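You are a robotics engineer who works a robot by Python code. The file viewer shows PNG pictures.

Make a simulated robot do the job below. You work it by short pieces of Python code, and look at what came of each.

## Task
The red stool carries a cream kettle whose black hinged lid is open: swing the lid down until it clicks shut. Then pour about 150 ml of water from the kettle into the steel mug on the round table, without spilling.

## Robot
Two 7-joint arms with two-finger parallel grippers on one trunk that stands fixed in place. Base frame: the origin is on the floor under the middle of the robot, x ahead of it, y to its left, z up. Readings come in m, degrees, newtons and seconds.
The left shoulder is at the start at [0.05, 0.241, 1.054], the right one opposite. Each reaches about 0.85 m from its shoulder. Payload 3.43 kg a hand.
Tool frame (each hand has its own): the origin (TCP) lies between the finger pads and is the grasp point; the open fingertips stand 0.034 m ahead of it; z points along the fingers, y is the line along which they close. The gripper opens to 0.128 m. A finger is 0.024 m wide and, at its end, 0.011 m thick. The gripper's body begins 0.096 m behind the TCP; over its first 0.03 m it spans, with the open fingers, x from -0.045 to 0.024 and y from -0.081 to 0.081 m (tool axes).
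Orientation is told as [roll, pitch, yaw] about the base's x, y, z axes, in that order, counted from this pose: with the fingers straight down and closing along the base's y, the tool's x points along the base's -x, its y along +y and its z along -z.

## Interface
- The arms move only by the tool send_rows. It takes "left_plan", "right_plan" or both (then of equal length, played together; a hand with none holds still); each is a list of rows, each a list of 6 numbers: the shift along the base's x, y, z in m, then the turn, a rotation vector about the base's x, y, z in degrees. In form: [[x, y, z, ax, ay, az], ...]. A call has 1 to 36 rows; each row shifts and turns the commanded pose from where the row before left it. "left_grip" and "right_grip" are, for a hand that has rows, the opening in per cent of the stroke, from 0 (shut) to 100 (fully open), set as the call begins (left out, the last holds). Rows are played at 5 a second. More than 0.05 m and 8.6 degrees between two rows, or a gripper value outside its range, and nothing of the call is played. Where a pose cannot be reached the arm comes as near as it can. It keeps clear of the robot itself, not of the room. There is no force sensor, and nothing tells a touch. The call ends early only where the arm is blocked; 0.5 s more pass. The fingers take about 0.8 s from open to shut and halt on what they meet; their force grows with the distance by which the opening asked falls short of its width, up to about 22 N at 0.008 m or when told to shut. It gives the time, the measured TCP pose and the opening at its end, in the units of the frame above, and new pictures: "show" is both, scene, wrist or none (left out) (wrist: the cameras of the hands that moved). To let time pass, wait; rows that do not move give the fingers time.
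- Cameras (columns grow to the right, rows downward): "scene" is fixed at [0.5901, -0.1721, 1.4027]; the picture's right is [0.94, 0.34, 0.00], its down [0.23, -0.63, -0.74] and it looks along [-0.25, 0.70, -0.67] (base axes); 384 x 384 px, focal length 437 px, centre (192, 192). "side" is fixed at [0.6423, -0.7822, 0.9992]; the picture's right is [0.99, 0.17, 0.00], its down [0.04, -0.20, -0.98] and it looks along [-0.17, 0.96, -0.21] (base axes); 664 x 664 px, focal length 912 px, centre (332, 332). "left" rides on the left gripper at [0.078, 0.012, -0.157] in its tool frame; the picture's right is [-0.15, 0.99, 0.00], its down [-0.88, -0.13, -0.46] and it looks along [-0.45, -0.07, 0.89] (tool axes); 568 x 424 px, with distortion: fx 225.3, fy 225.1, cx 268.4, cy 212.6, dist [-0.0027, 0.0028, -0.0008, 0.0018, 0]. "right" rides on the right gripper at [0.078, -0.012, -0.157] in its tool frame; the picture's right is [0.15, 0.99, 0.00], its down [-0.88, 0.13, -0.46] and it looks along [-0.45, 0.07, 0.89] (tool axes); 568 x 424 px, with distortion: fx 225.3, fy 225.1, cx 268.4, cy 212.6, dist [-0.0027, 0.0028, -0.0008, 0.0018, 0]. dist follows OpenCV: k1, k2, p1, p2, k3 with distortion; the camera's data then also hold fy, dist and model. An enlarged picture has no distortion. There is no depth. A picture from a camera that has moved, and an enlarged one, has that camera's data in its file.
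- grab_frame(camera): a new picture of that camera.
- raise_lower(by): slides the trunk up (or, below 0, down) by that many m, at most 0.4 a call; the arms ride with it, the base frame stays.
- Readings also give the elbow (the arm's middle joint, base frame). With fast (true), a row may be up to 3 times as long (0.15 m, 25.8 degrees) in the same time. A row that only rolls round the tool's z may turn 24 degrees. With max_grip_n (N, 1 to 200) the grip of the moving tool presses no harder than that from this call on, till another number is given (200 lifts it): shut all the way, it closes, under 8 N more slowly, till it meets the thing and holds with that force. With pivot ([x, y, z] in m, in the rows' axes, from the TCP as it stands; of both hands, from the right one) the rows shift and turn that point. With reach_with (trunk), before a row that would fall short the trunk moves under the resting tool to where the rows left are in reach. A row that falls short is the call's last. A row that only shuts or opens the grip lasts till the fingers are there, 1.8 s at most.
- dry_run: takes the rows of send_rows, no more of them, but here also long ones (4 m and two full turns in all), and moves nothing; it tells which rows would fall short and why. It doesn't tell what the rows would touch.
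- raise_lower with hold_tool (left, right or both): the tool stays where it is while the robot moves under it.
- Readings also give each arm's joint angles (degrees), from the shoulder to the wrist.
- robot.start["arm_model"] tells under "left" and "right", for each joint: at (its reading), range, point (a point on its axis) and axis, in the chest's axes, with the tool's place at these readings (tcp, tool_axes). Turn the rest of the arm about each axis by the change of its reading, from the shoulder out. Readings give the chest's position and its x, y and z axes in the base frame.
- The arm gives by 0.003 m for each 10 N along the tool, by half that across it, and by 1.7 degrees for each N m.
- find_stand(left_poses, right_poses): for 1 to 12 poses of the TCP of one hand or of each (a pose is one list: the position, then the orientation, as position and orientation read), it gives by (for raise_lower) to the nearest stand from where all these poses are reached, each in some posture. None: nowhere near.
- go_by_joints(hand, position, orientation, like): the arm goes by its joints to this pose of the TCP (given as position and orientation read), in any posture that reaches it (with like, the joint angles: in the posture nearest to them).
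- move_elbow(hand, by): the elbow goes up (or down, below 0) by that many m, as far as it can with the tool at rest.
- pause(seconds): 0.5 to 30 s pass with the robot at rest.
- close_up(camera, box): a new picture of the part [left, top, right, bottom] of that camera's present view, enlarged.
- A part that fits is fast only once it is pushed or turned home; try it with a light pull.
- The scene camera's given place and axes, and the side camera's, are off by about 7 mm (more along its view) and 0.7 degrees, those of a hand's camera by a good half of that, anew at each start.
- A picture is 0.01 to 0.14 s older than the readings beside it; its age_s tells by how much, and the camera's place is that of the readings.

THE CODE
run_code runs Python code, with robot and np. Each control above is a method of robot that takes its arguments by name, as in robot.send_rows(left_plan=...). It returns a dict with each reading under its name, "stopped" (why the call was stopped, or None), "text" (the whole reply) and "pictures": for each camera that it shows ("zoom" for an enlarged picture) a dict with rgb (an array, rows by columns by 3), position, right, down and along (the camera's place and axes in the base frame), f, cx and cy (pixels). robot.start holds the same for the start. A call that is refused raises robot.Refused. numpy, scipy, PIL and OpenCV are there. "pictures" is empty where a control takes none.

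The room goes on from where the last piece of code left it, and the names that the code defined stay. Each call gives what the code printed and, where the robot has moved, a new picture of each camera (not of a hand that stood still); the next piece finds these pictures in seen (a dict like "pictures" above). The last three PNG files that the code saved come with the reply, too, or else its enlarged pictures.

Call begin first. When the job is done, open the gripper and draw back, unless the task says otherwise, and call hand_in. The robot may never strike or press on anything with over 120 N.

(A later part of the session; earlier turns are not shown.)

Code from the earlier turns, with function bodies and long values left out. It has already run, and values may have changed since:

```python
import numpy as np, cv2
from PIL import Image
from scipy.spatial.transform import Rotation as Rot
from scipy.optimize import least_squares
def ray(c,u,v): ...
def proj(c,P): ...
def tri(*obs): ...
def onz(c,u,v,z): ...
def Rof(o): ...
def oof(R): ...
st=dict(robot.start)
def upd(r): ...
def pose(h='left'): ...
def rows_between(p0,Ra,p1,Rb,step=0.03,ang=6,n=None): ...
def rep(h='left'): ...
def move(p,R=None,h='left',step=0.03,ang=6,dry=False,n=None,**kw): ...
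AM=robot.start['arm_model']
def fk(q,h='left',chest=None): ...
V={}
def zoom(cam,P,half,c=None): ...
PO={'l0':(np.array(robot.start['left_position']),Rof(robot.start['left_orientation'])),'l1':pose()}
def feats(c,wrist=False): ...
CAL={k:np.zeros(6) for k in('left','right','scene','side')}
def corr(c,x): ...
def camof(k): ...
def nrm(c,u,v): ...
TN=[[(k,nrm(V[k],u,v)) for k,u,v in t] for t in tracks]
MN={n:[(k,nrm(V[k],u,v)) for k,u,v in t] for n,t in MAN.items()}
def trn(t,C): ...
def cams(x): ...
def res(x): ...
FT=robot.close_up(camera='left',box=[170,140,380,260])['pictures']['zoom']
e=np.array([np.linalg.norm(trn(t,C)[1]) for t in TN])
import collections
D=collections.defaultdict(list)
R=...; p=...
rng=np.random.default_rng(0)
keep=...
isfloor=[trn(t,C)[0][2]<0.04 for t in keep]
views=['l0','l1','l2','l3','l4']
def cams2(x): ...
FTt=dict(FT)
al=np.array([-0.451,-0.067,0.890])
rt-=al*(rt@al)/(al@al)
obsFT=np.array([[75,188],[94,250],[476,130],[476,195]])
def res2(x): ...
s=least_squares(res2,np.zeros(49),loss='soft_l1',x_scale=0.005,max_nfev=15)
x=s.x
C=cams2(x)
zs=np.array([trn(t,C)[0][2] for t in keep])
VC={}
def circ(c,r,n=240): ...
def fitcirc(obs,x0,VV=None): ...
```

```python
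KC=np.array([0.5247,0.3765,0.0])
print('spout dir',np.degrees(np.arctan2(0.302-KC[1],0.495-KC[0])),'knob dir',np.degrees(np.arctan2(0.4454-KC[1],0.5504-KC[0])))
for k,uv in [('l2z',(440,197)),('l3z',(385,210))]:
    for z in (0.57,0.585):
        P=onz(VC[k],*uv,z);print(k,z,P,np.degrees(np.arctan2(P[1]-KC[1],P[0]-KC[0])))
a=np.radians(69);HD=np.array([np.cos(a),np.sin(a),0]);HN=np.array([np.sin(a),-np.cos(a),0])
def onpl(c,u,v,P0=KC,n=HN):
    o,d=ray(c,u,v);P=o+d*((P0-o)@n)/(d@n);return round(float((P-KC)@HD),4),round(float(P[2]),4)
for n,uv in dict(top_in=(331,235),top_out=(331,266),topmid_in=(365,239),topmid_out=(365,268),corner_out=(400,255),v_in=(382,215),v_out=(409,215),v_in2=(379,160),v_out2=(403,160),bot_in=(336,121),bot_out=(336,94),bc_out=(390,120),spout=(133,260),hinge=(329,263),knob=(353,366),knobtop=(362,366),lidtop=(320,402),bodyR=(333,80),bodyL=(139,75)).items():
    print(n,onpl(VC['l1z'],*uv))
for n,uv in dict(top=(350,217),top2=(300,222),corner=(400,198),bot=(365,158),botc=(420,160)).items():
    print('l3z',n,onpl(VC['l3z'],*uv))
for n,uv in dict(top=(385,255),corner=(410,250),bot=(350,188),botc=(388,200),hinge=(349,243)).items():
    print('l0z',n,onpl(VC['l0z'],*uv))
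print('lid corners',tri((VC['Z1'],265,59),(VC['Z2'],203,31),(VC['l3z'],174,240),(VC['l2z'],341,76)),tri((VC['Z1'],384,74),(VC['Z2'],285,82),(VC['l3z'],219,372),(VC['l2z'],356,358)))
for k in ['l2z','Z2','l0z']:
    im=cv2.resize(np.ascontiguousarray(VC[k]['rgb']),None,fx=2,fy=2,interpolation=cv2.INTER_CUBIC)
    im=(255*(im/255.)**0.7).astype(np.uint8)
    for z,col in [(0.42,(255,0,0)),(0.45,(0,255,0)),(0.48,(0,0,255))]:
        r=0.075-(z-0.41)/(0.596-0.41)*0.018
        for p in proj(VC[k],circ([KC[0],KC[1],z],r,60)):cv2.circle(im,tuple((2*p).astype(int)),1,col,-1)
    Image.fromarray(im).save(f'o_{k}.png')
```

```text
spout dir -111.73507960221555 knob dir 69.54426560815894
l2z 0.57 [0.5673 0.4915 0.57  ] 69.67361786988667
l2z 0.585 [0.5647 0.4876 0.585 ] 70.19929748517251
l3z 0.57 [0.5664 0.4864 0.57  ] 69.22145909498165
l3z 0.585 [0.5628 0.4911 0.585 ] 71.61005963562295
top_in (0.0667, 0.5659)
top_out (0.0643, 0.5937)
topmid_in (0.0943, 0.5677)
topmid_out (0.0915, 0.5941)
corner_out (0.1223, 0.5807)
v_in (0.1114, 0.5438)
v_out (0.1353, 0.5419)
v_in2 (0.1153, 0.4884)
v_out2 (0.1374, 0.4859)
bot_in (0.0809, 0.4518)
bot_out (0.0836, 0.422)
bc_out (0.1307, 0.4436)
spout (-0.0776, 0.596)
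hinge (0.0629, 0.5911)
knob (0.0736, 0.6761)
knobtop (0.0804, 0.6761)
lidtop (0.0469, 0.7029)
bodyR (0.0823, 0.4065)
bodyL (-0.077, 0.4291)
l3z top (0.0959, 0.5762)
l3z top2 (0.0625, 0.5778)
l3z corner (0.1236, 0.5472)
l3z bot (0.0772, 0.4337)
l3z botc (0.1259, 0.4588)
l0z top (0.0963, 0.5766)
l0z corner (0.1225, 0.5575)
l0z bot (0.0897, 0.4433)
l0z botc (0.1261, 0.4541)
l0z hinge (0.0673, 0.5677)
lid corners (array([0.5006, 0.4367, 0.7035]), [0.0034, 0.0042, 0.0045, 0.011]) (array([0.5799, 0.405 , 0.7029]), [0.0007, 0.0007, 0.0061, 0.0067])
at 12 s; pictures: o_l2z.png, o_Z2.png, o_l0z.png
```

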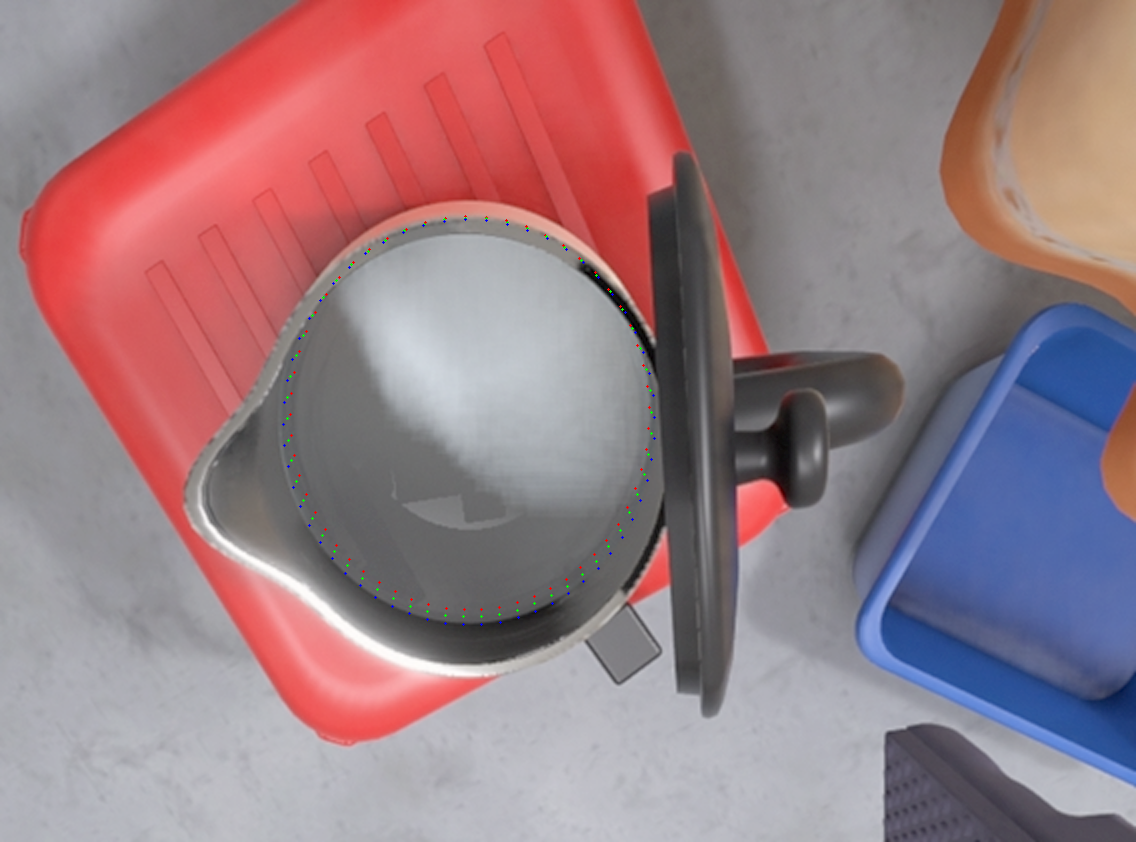

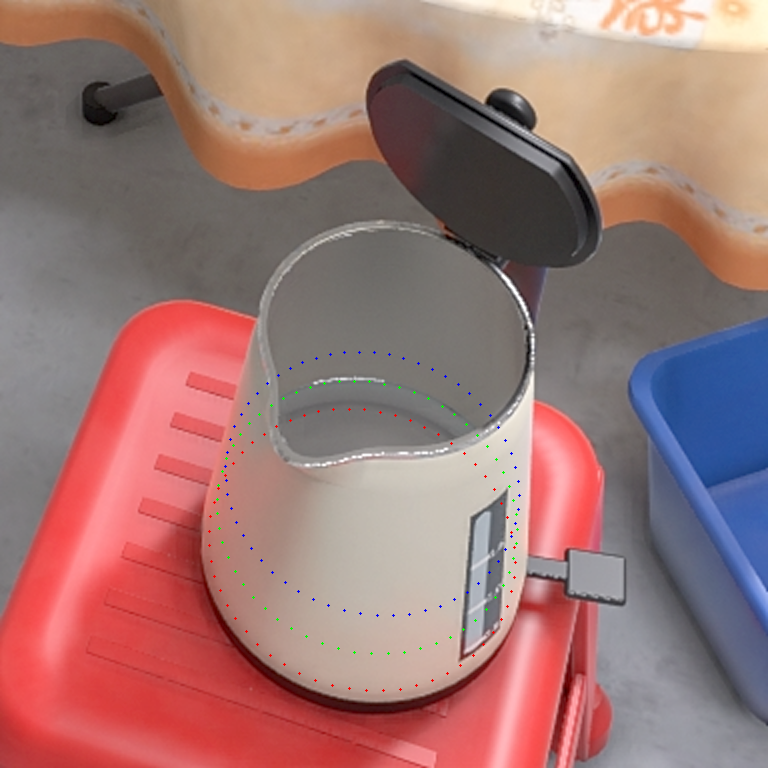

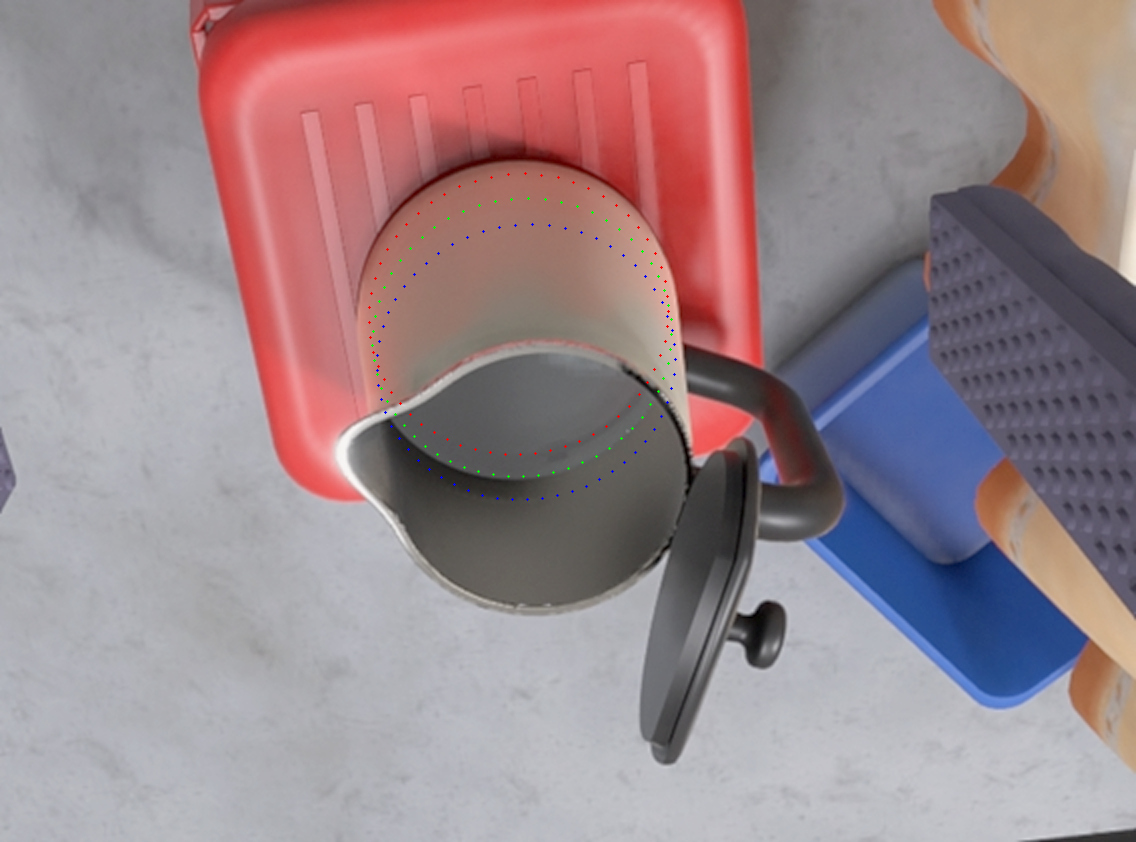

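```python
a=np.radians(69.3);HD=np.array([np.cos(a),np.sin(a),0]);HN=np.array([np.sin(a),-np.cos(a),0]);UP=np.array([0,0,1.])
def KP(u,w,n=0): return KC+u*HD+w*UP+n*HN
RG=Rof([0,0,69.3])
r=move([0.50,0.52,0.80],Rof([0,0,45]),left_grip=31)
r=upd(robot.raise_lower(by=-0.05,hold_tool='left'));rep()
move(KP(0.11,0.765),RG,dry=True)
print(robot.find_stand(left_poses=[list(KP(0.11,0.765))+[0,0,69.3],list(KP(0.124,0.50))+[0,0,69.3],list(KP(-0.01,0.63))+[0,0,69.3]])['text'])
```

```text
t 14.0 left [0.5001 0.5205 0.8005] [0.2, -0.2, 44.7] gap 0.04 q [81.5, 62.2, -63.8, 66.0, 78.2, -105.3, 46.0] elb [0.2107, 0.5061, 0.9636] chest [-0.0001, -0.0004, 0.9756] stopped None
t 15.4 left [0.4998 0.5208 0.8004] [0.1, -0.1, 44.6] gap 0.04 q [89.1, 60.2, -64.7, 62.7, 77.6, -111.5, 44.6] elb [0.2195, 0.5025, 0.9326] chest [-0.0001, -0.0007, 0.9253] stopped None
every row is in reach
by: None
at 15 s; pictures: scene, right, left, side
```

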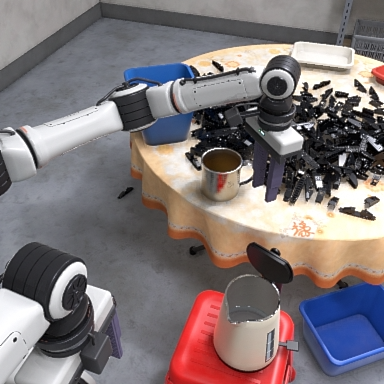

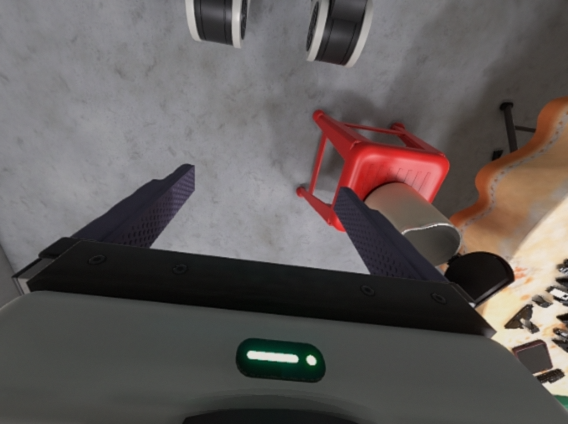

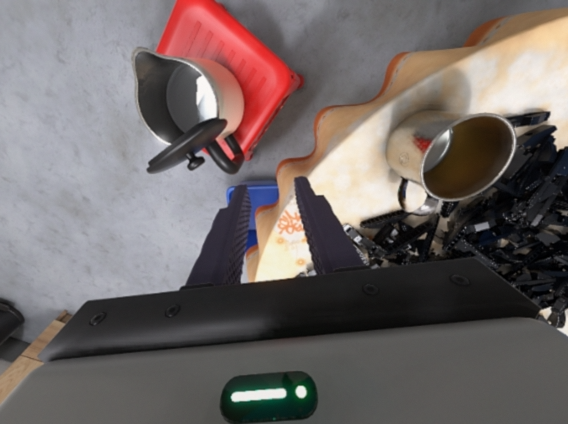

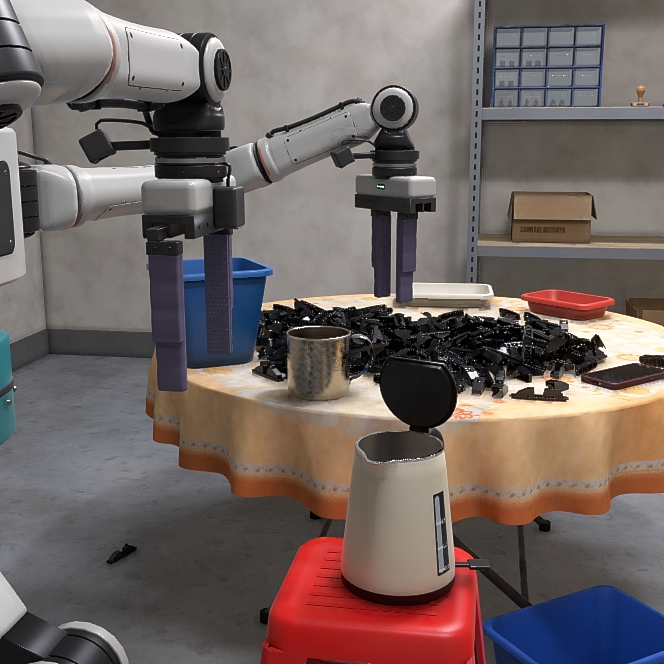

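```python
def ik(p,R,cz,q0,h='left'):
    lo,hi=np.array(AM[h]['range']).T
    q0=np.clip(q0,lo+0.1,hi-0.1)
    def f(q):
        P,Q,_=fk(q,h,[0,0,cz]);return np.r_[(P-p)*1000,Rot.from_matrix(Q@R.T).as_rotvec(degrees=True)*3,0.002*(q-q0)]
    s=least_squares(f,q0,bounds=(lo,hi));return s.x.round(0),round(float(np.linalg.norm(s.fun[:6])),1)
for nm,p,o in [('pre',KP(0.11,0.765),[0,0,69.3]),('grasp',KP(0.124,0.50),[0,0,69.3]),('grasp',KP(0.124,0.53),[0,0,69.3]),('press',KP(-0.01,0.63),[0,0,69.3])]:
    print(nm,robot.find_stand(left_poses=[list(p)+o])['text'])
    for cz in (0.925,0.87,0.83): print('  ',cz,ik(p,Rof(o),cz,st['left_joint angles']))
```

```text
pre by: 0.0
   0.925 (array([  88.,   47.,  -66.,   49.,   74., -106.,   69.]), 0.0)
   0.87 (array([  95.,   44.,  -66.,   44.,   72., -111.,   66.]), 0.0)
   0.83 (array([ 101.,   41.,  -68.,   37.,   71., -114.,   63.]), 0.0)
grasp by: None
   0.925 (array([ 65.,  35., -67.,  22.,  74., -75.,  55.]), 0.0)
   0.87 (array([ 68.,  42., -67.,  37.,  74., -82.,  62.]), 0.0)
   0.83 (array([ 71.,  45., -67.,  42.,  74., -86.,  64.]), 0.0)
grasp by: None
   0.925 (array([ 66.,  39., -67.,  32.,  74., -78.,  60.]), 0.0)
   0.87 (array([ 70.,  44., -67.,  41.,  74., -85.,  64.]), 0.0)
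   0.83 (array([ 74.,  46., -67.,  45.,  74., -90.,  65.]), 0.0)
press by: 0.0
   0.925 (array([ 68.,  53., -67.,  81.,  76., -93.,  94.]), 0.0)
   0.87 (array([ 74.,  53., -66.,  82.,  79., -99.,  95.]), 0.0)
   0.83 (array([  78.,   53.,  -65.,   81.,   80., -104.,   95.]), 0.0)
at 15 s; pictures: scene, side
```

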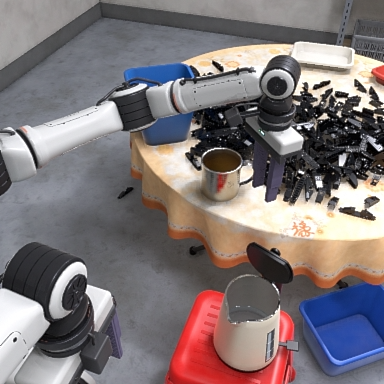

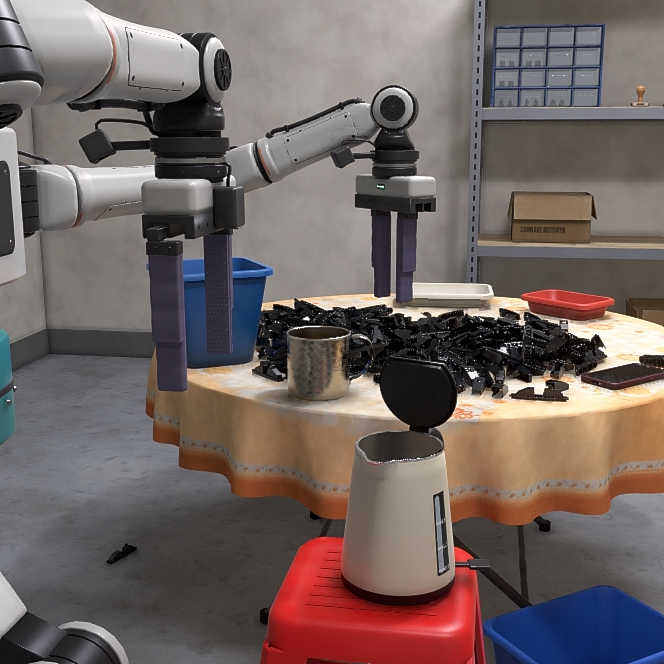

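```python
r=move(KP(0.115,0.77),RG)
r=move(KP(0.115,0.716),RG,step=0.015)
def shot(cam): return corr(robot.grab_frame(camera=cam)['pictures'][cam],CAL[cam])
def zm(cam,P,half): return corr(zoom(cam,P,half),CAL[cam])
a1=zm('left',KP(0.06,0.67),100)
a2=zm('side',KP(0.03,0.65),90)
a3=zm('scene',KP(0.03,0.65),60)
move(KP(0.124,0.50),RG,dry=True)
```

```text
t 17.1 left [0.5655 0.4837 0.769 ] [-0.2, -0.1, 69.5] gap 0.04 q [88.2, 46.5, -64.7, 47.2, 72.2, -106.4, 67.3] elb [0.278, 0.4552, 0.9283] chest [-0.0001, -0.0007, 0.9253] stopped None
t 18.4 left [0.5648 0.4847 0.717 ] [0.3, 0.2, 69.4] gap 0.04 q [81.9, 47.1, -64.0, 48.1, 72.3, -101.4, 67.4] elb [0.2724, 0.4558, 0.9024] chest [-0.0001, -0.0008, 0.9253] stopped None
every row is in reach
at 18 s; pictures: scene, left, side, 046_zoom.png, 048_zoom.png, 050_zoom.png
```

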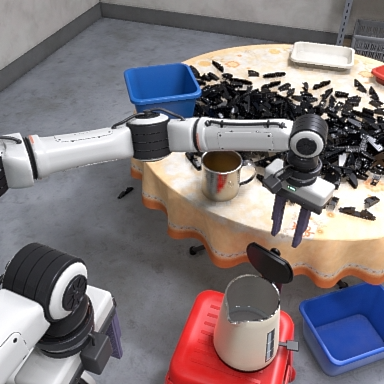

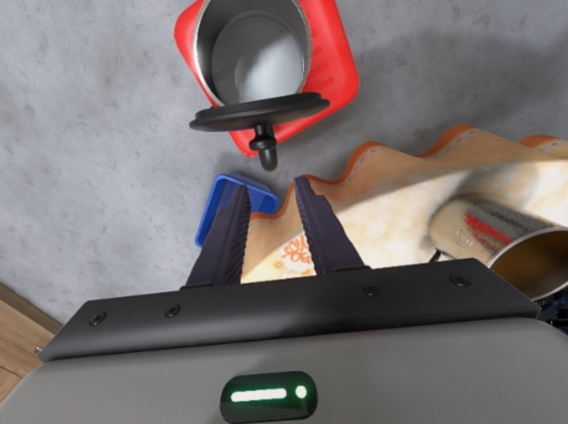

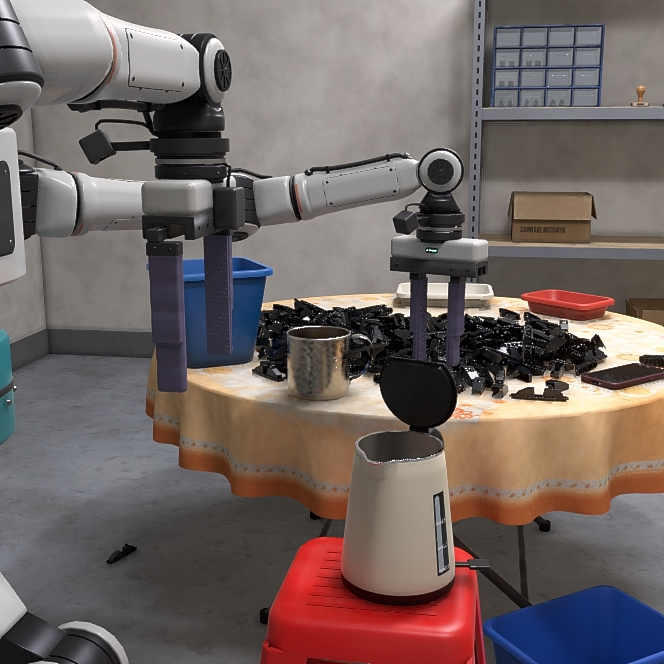

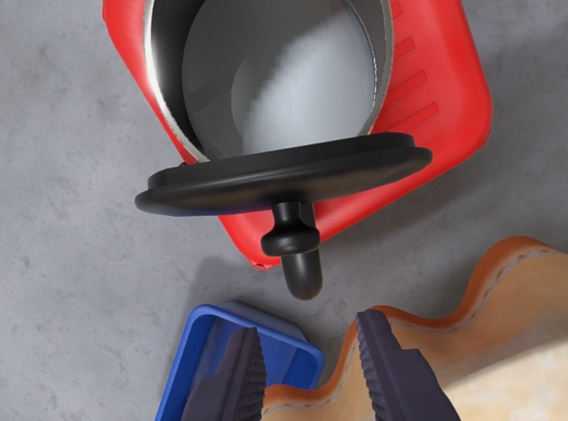

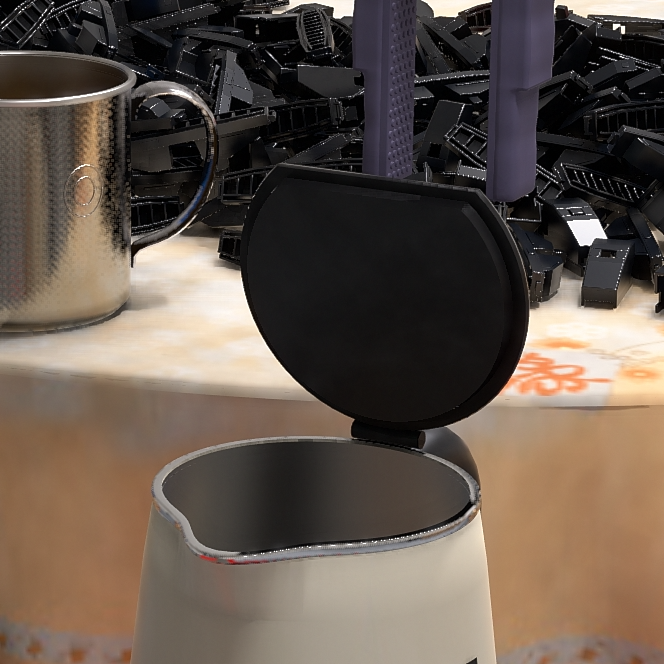

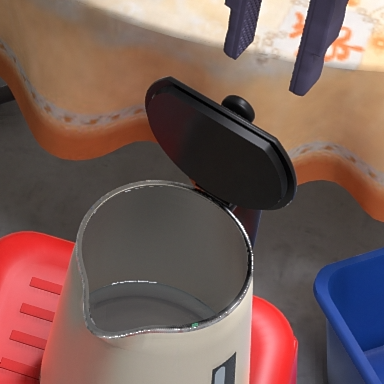

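```python
def kf(P): P=np.array(P)-KC; return np.round([P@HD,P[2],P@HN],4)
print('knob',kf(tri((a1,290,240),(a3,237,110),(VC['l1z'],353,366))[0]))
print('handle end',kf(onz(a1,304,285,0.56)))
def lidTCP(phi,rho=0.085,t=0.008):
    f=np.radians(phi);return KP(0.063-rho*np.cos(f)+t*np.sin(f)+0.012,0.597+rho*np.sin(f)+t*np.cos(f)+0.034)
def path(poses,h='left',dry=False,**kw):
    p,R=pose(h);rows=[]
    for q,Q in poses:
        rows+=rows_between(p,R,q,Q,n=1);p,R=np.array(q),Q
    if dry: r=robot.dry_run(**{h+'_plan':rows});print(r['text']);return r
    r=upd(robot.send_rows(**{h+'_plan':rows},**kw));rep(h);return r
ps=[(KP(u,0.716),RG) for u in(0.10,0.088,0.079)]+[(lidTCP(f),RG) for f in np.arange(81,44,-4)]
path(ps)
a1=zm('left',KP(0.01,0.65),100)
a2=zm('side',KP(0.02,0.63),90)
```

```text
knob [7.260e-02 6.772e-01 4.000e-04]
handle end [0.1207 0.56   0.0032]
t 21.4 left [0.5335 0.3954 0.697 ] [-0.2, -0.2, 69.4] gap 0.04 q [75.5, 52.6, -64.4, 75.4, 77.6, -101.0, 89.0] elb [0.2474, 0.478, 0.8789] chest [-0.0001, 0.0001, 0.9213] stopped None
at 21 s; pictures: scene, left, side, 055_zoom.png, 057_zoom.png
```

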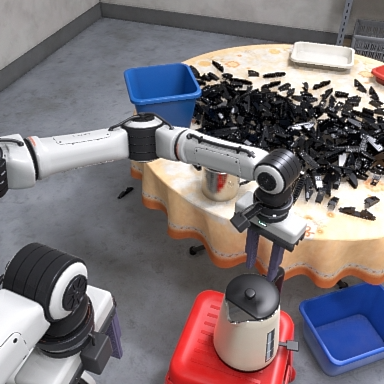

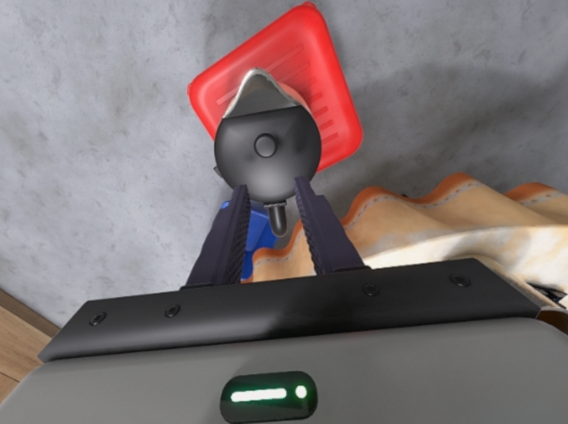

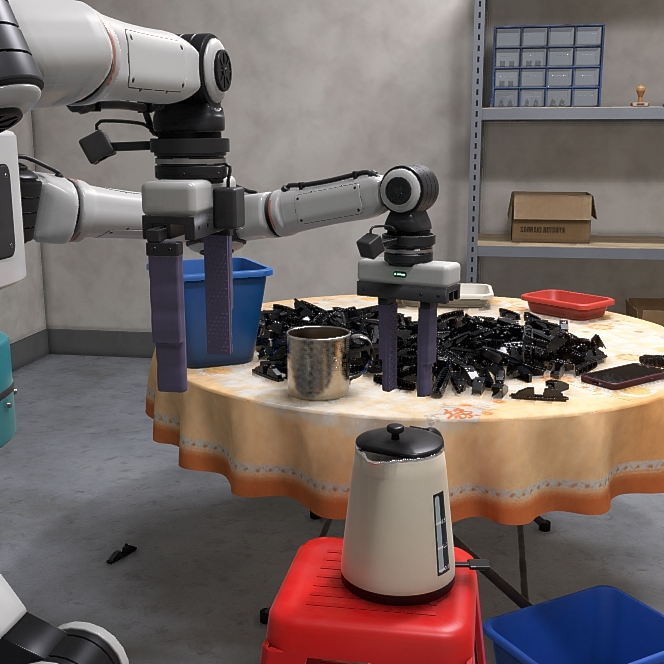

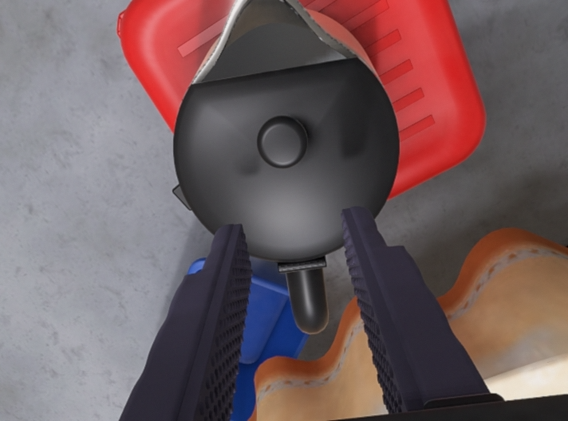

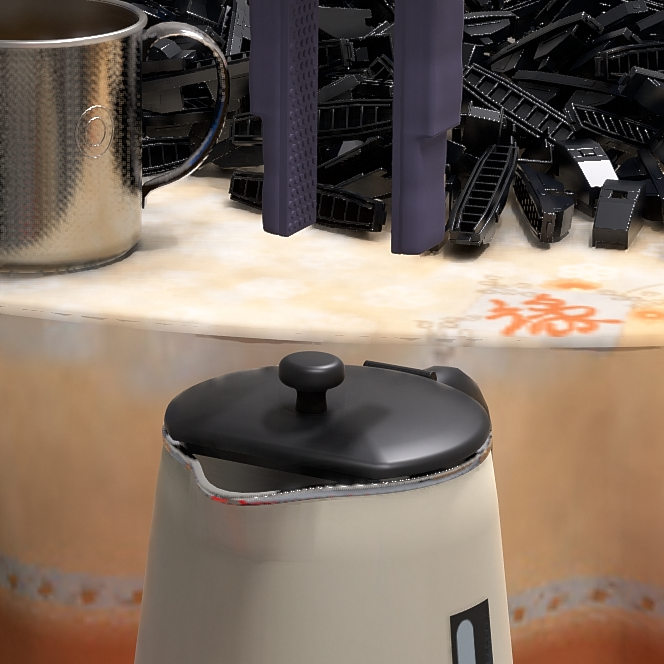

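```python
a3=zm('scene',KP(0.0,0.61),40)
Pk,e_=tri((a1,282,141),(a2,312,360));print('knob top',kf(Pk),e_)
print('lid corners',kf(tri((a1,190,86),(a2,388,468))[0]),kf(tri((a1,357,59),(a2,186,446))[0]))
print('spout',kf(onz(a2,222,500,0.596)), 'fingertip', kf(tri((a1,229,226),(a2,410,252))[0]),kf(pose()[0]))
SIDE_AJAR=a2
r=move(KP(-0.016,0.685),RG,step=0.01,left_grip=0)
a2=zm('side',KP(0.0,0.615),56)
```

```text
knob top [-0.0155  0.6272  0.0012] [0.0004, 0.0004]
lid corners [-0.0426  0.6025  0.0436] [-0.0421  0.5963 -0.0375]
spout [-0.0825  0.596   0.0018] fingertip [0.0089 0.6647 0.0271] [0.0208 0.697  0.0016]
t 22.6 left [0.5199 0.3615 0.6843] [0.3, 0.0, 68.9] gap 0.0 q [72.9, 52.5, -64.2, 82.4, 78.0, -100.7, 95.4] elb [0.2462, 0.4754, 0.8666] chest [-0.0001, 0.0001, 0.9213] stopped None
at 23 s; pictures: scene, left, side, 060_zoom.png, 063_zoom.png
```

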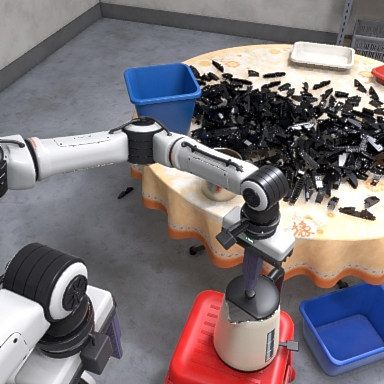

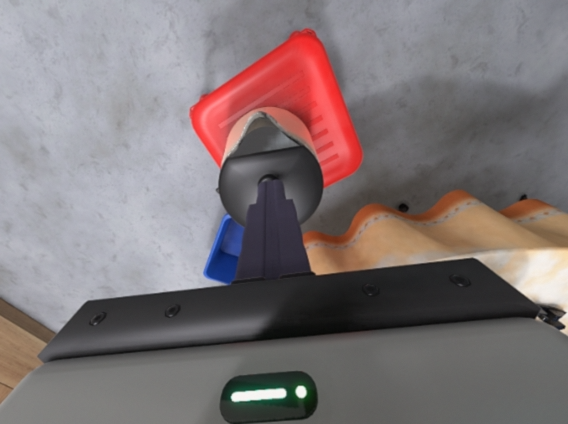

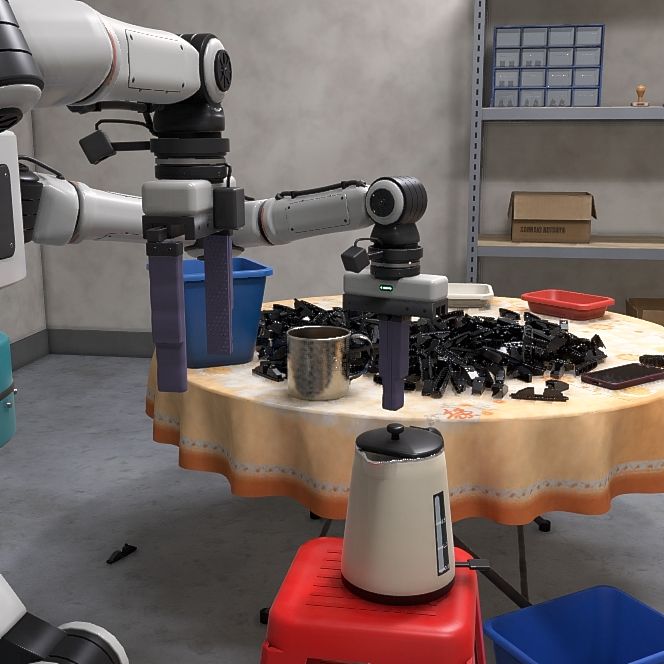

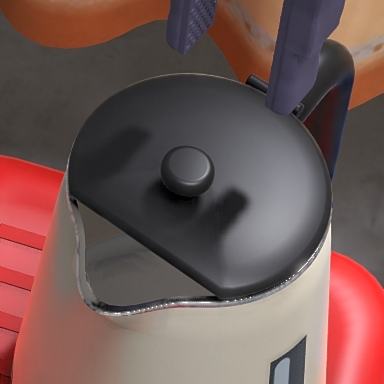

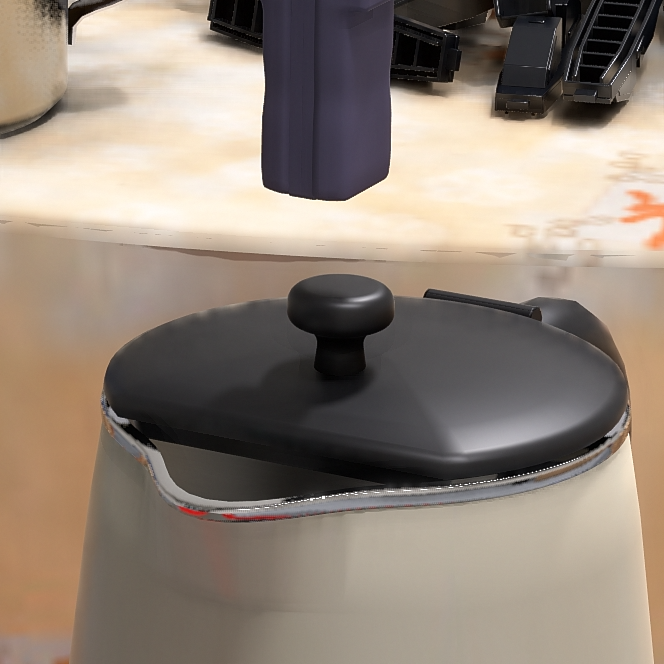

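```python
A0=a2
BOX=[340,388,452,500]
def sidez(box=BOX): return corr(robot.close_up(camera='side',box=box)['pictures']['zoom'],CAL['side'])
b0=sidez()
r=move(KP(-0.014,0.666,0.002),RG,step=0.006)
r=upd(robot.send_rows(left_plan=[[0,0,-0.002,0,0,0]]*3));rep()
b1=sidez()
r=upd(robot.send_rows(left_plan=[[0,0,-0.0015,0,0,0]]*4));rep()
b2=sidez()
```

```text
t 23.8 left [0.5212 0.365  0.6648] [-0.1, 0.4, 69.5] gap 0.0 q [70.9, 52.6, -64.3, 81.7, 77.5, -98.2, 95.0] elb [0.2451, 0.479, 0.8624] chest [-0.0001, 0.0001, 0.9214] stopped None
t 24.7 left [0.5206 0.3634 0.6604] [-0.1, 0.4, 69.5] gap 0.0 q [70.3, 52.6, -64.4, 81.6, 77.2, -97.5, 94.9] elb [0.2444, 0.4781, 0.8597] chest [-0.0002, -0.0, 0.9214] stopped None
t 25.6 left [0.5206 0.3632 0.6603] [0.0, 0.0, 69.6] gap 0.0 q [70.2, 52.5, -64.5, 81.8, 76.8, -97.5, 95.3] elb [0.2444, 0.4781, 0.8597] chest [0.0005, -0.0008, 0.9217] stopped None
at 26 s; pictures: scene, left, side, 065_zoom.png, 068_zoom.png, 070_zoom.png
```

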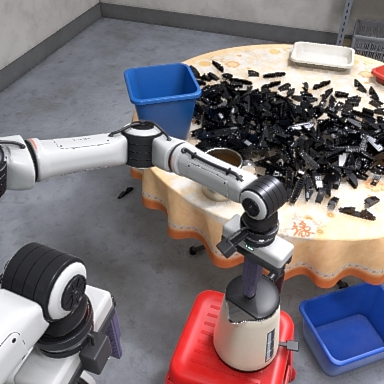

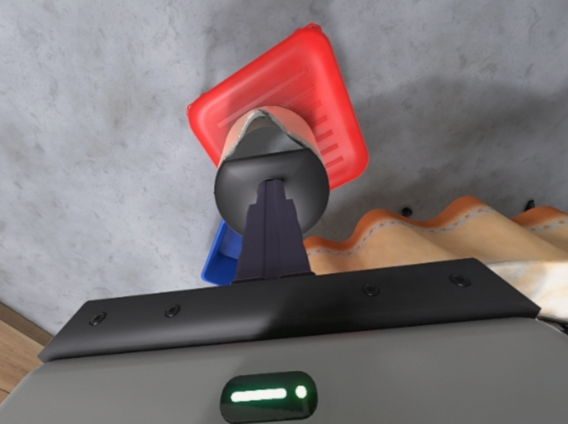

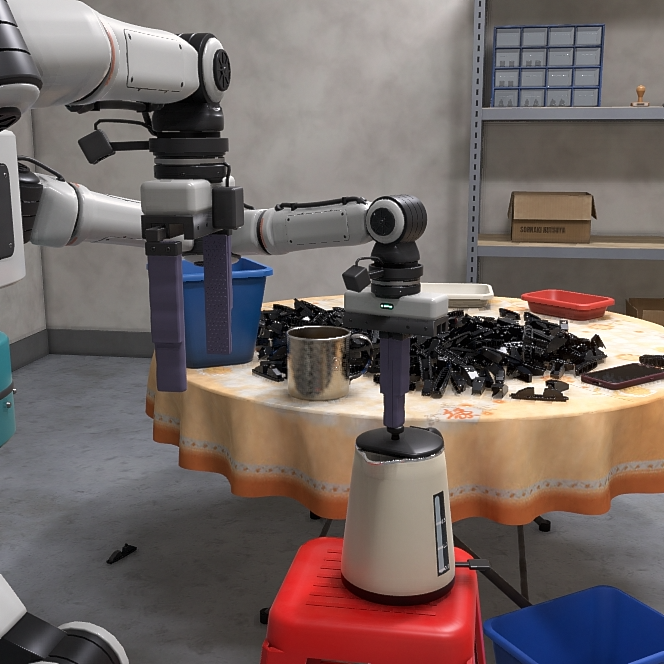

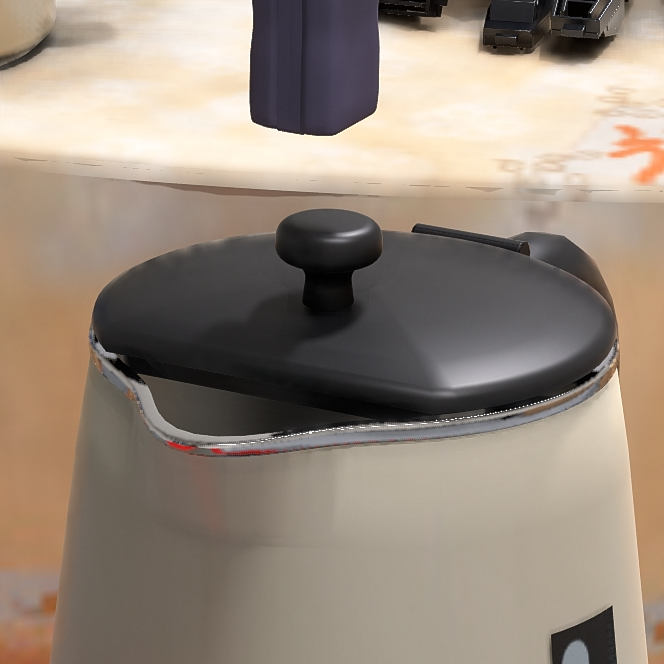

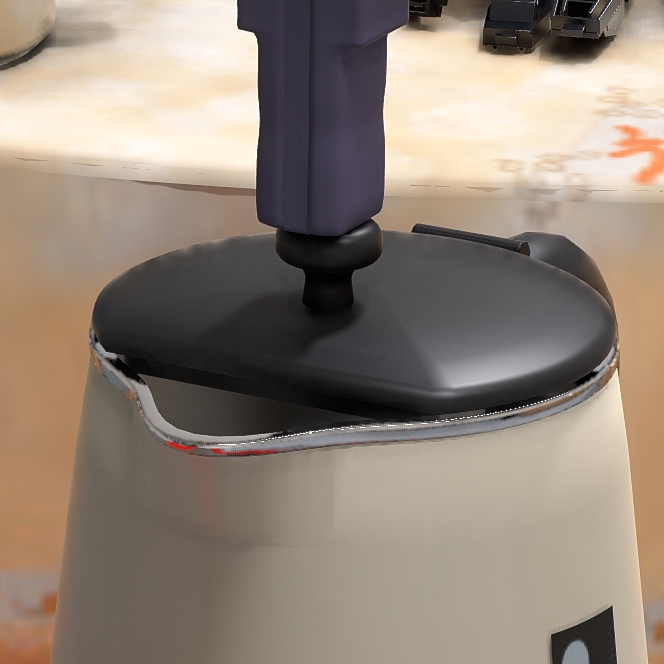

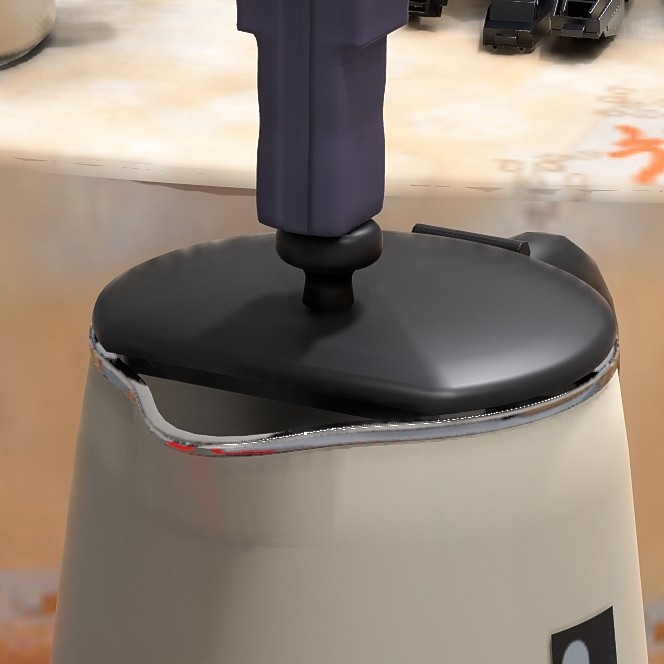

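```python
r=upd(robot.send_rows(left_plan=[[0,0,0.004,0,0,0]]*3+[[0,0,0.02,0,0,0]]*3));rep()
Rv=Rof([0,-70,-20.7])
camP=KP(0,0.612,-0.30)
tcp=camP-Rv@np.array([0.078,0.012,-0.157]);print(tcp, 'tips',kf(tcp+0.034*Rv[:,2]))
mid=np.array([0.42,0.40,0.73]);Rm=Rof([0,-25,15])
p,R=pose()
rows=rows_between(p,R,mid,Rm)+rows_between(mid,Rm,tcp,Rv)
print(len(rows),robot.dry_run(left_plan=rows)['text'])
q,e_=ik(tcp,Rv,0.921,np.array([40,60,-60,110,30,-20,30.]));print(q,e_,fk(q)[2].round(3))
```

```text
t 27.2 left [0.5211 0.3643 0.7266] [-0.1, 0.3, 69.4] gap 0.0 q [77.1, 52.2, -62.9, 81.6, 79.7, -105.2, 95.7] elb [0.2499, 0.4763, 0.8868] chest [0.0008, -0.0003, 0.9232] stopped None
[0.40278815 0.40973852 0.63159886] tips [-0.012   0.62   -0.0938]
20 every row is in reach
[ -2. 103. -59. 117. -95. -41. 172.] 0.0 [[0.051 0.176 0.923]
 [0.051 0.241 0.923]
 [0.052 0.331 0.944]
 [0.063 0.547 0.976]
 [0.109 0.54  0.889]
 [0.196 0.485 0.714]
 [0.245 0.466 0.695]]
at 27 s; pictures: scene, left, side
```

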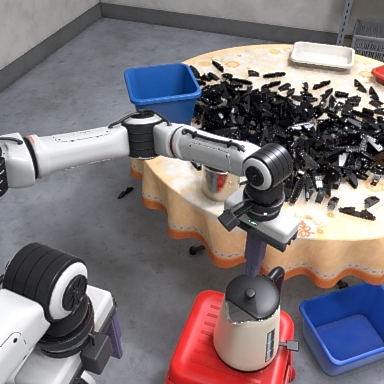

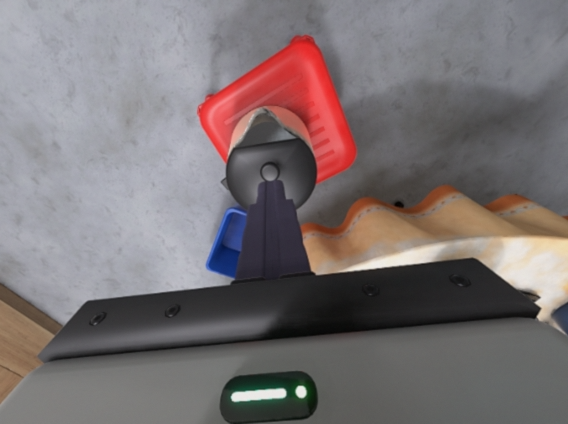

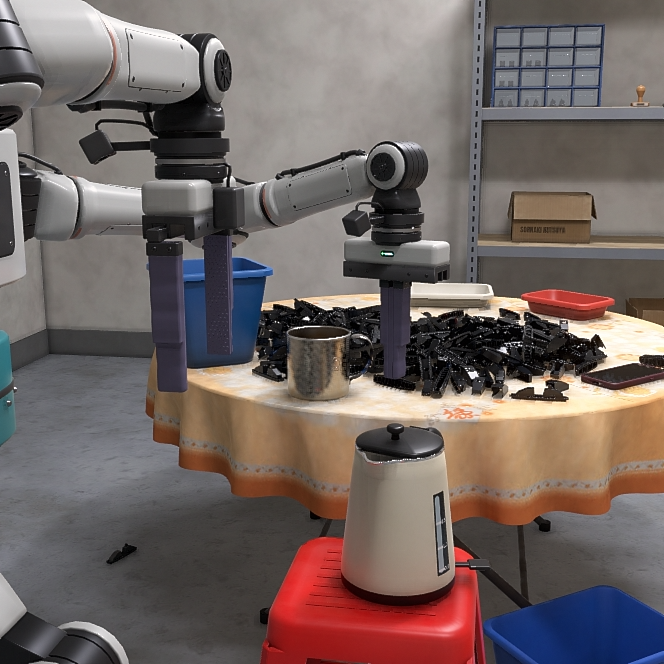

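```python
Rv=Rof([0,-78,-20.7])
camP=KP(0,0.605,-0.30)
tcp=camP-Rv@np.array([0.078,0.012,-0.157]);print(tcp, 'tips',kf(tcp+0.034*Rv[:,2]))
r=move(mid,Rm,left_grip=100)
rr=move(tcp,Rv,dry=True)
if 'every row' in rr['text']:
    r=move(tcp,Rv,step=0.015,ang=4)
    s1=zm('left',KP(0,0.605),52)
    s2=zm('left',KP(0.04,0.52),110)
```

```text
[0.39865066 0.41130194 0.64865338] tips [-0.012   0.6416 -0.097 ]
t 29.6 left [0.4194 0.3988 0.7275] [0.1, -25.1, 15.1] gap 0.1279 q [66.3, 87.9, -61.8, 128.1, 71.4, -79.7, 56.3] elb [0.0822, 0.548, 0.9197] chest [0.0009, -0.0003, 0.9232] stopped None
every row is in reach
t 34.9 left [0.3994 0.411  0.6499] [0.4, -78.0, -21.3] gap 0.1279 q [-36.3, 26.2, 37.1, 114.4, 107.5, -41.9, -70.6] elb [-0.0968, 0.3919, 0.6945] chest [0.0008, -0.0003, 0.9237] stopped None
at 35 s; pictures: scene, left, side, 079_zoom.png, 081_zoom.png
```

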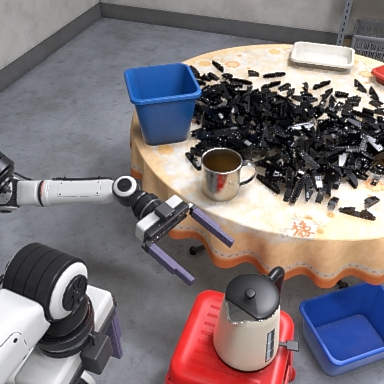

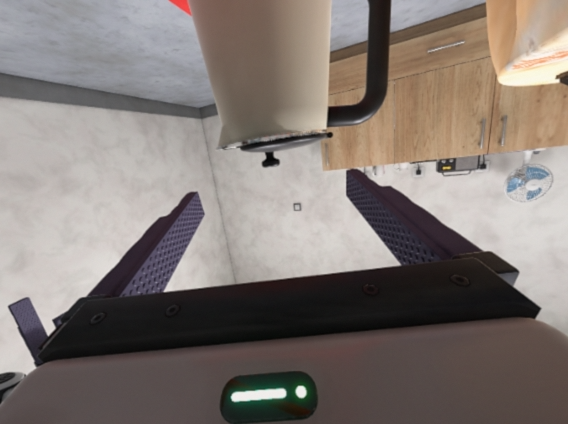

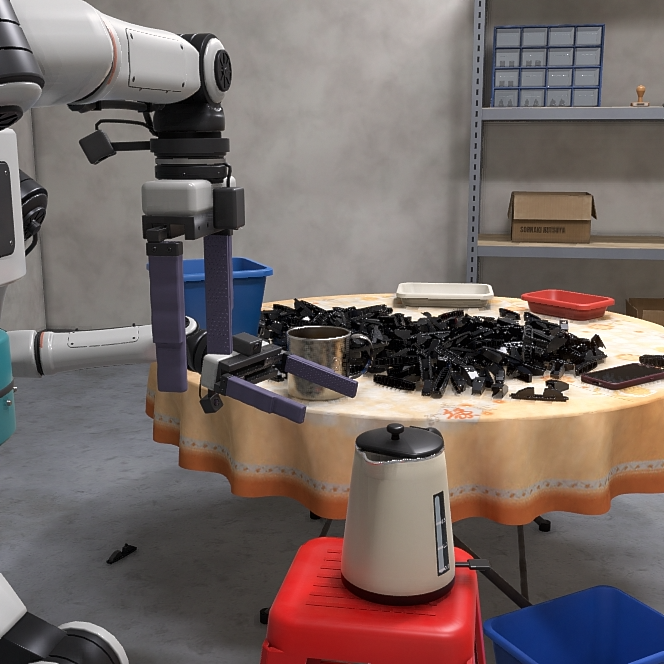

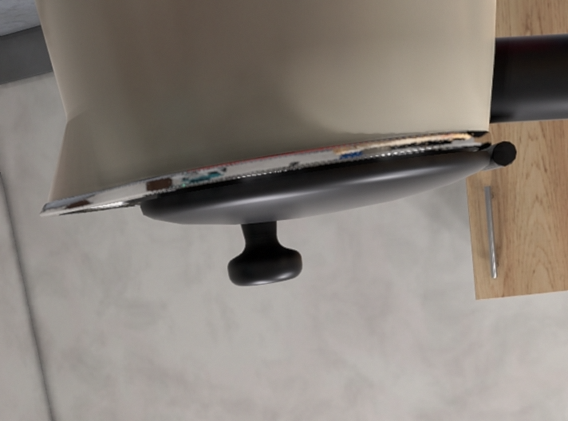

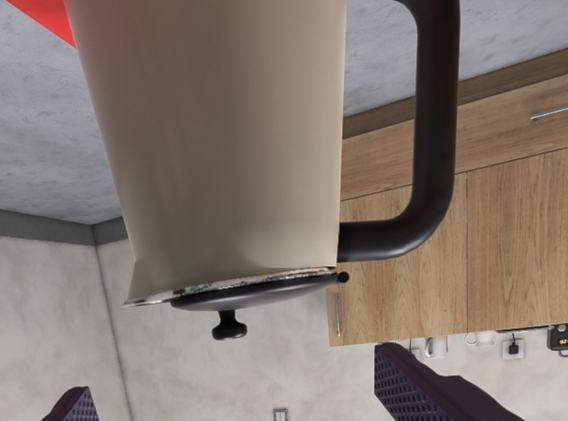

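```python
def rect(c,fP,ur,wr,ppm=5000,grid=0.01,gamma=0.6):
    us=np.arange(ur[0],ur[1],1/ppm);ws=np.arange(wr[1],wr[0],-1/ppm)
    U,W=np.meshgrid(us,ws);P=fP(U.reshape(-1,1),W.reshape(-1,1))
    uv=(proj(c,P)-0.5).astype(np.float32).reshape(*U.shape,2)
    im=cv2.remap(np.ascontiguousarray(c['rgb']),uv[...,0],uv[...,1],cv2.INTER_CUBIC)
    im=(255*(im/255.)**gamma).astype(np.uint8)
    if grid:
        for u in np.arange(np.ceil(ur[0]/grid),ur[1]/grid)*grid:
            for w in np.arange(np.ceil(wr[0]/grid),wr[1]/grid)*grid:
                cv2.circle(im,(int(round((u-ur[0])*ppm)),int(round((wr[1]-w)*ppm))),1,(0,255,0),-1)
            cv2.putText(im,f'{u*100:.0f}',(int((u-ur[0])*ppm)-8,12),0,0.4,(255,0,0),1)
        for w in np.arange(np.ceil(wr[0]/grid),wr[1]/grid)*grid: cv2.putText(im,f'{w*100:.0f}',(0,int((wr[1]-w)*ppm)+4),0,0.4,(255,0,0),1)
    return im
s3=zm('left',KP(-0.005,0.602),42)
Image.fromarray(rect(s1,KP,(-0.095,0.085),(0.57,0.64),6000,gamma=0.5)).save('r1.png')
sf=shot('left')
Image.fromarray(rect(s2,KP,(-0.1,0.16),(0.44,0.64),4000)).save('r2.png')
```

```text
at 35 s; pictures: r1.png, r2.png
```

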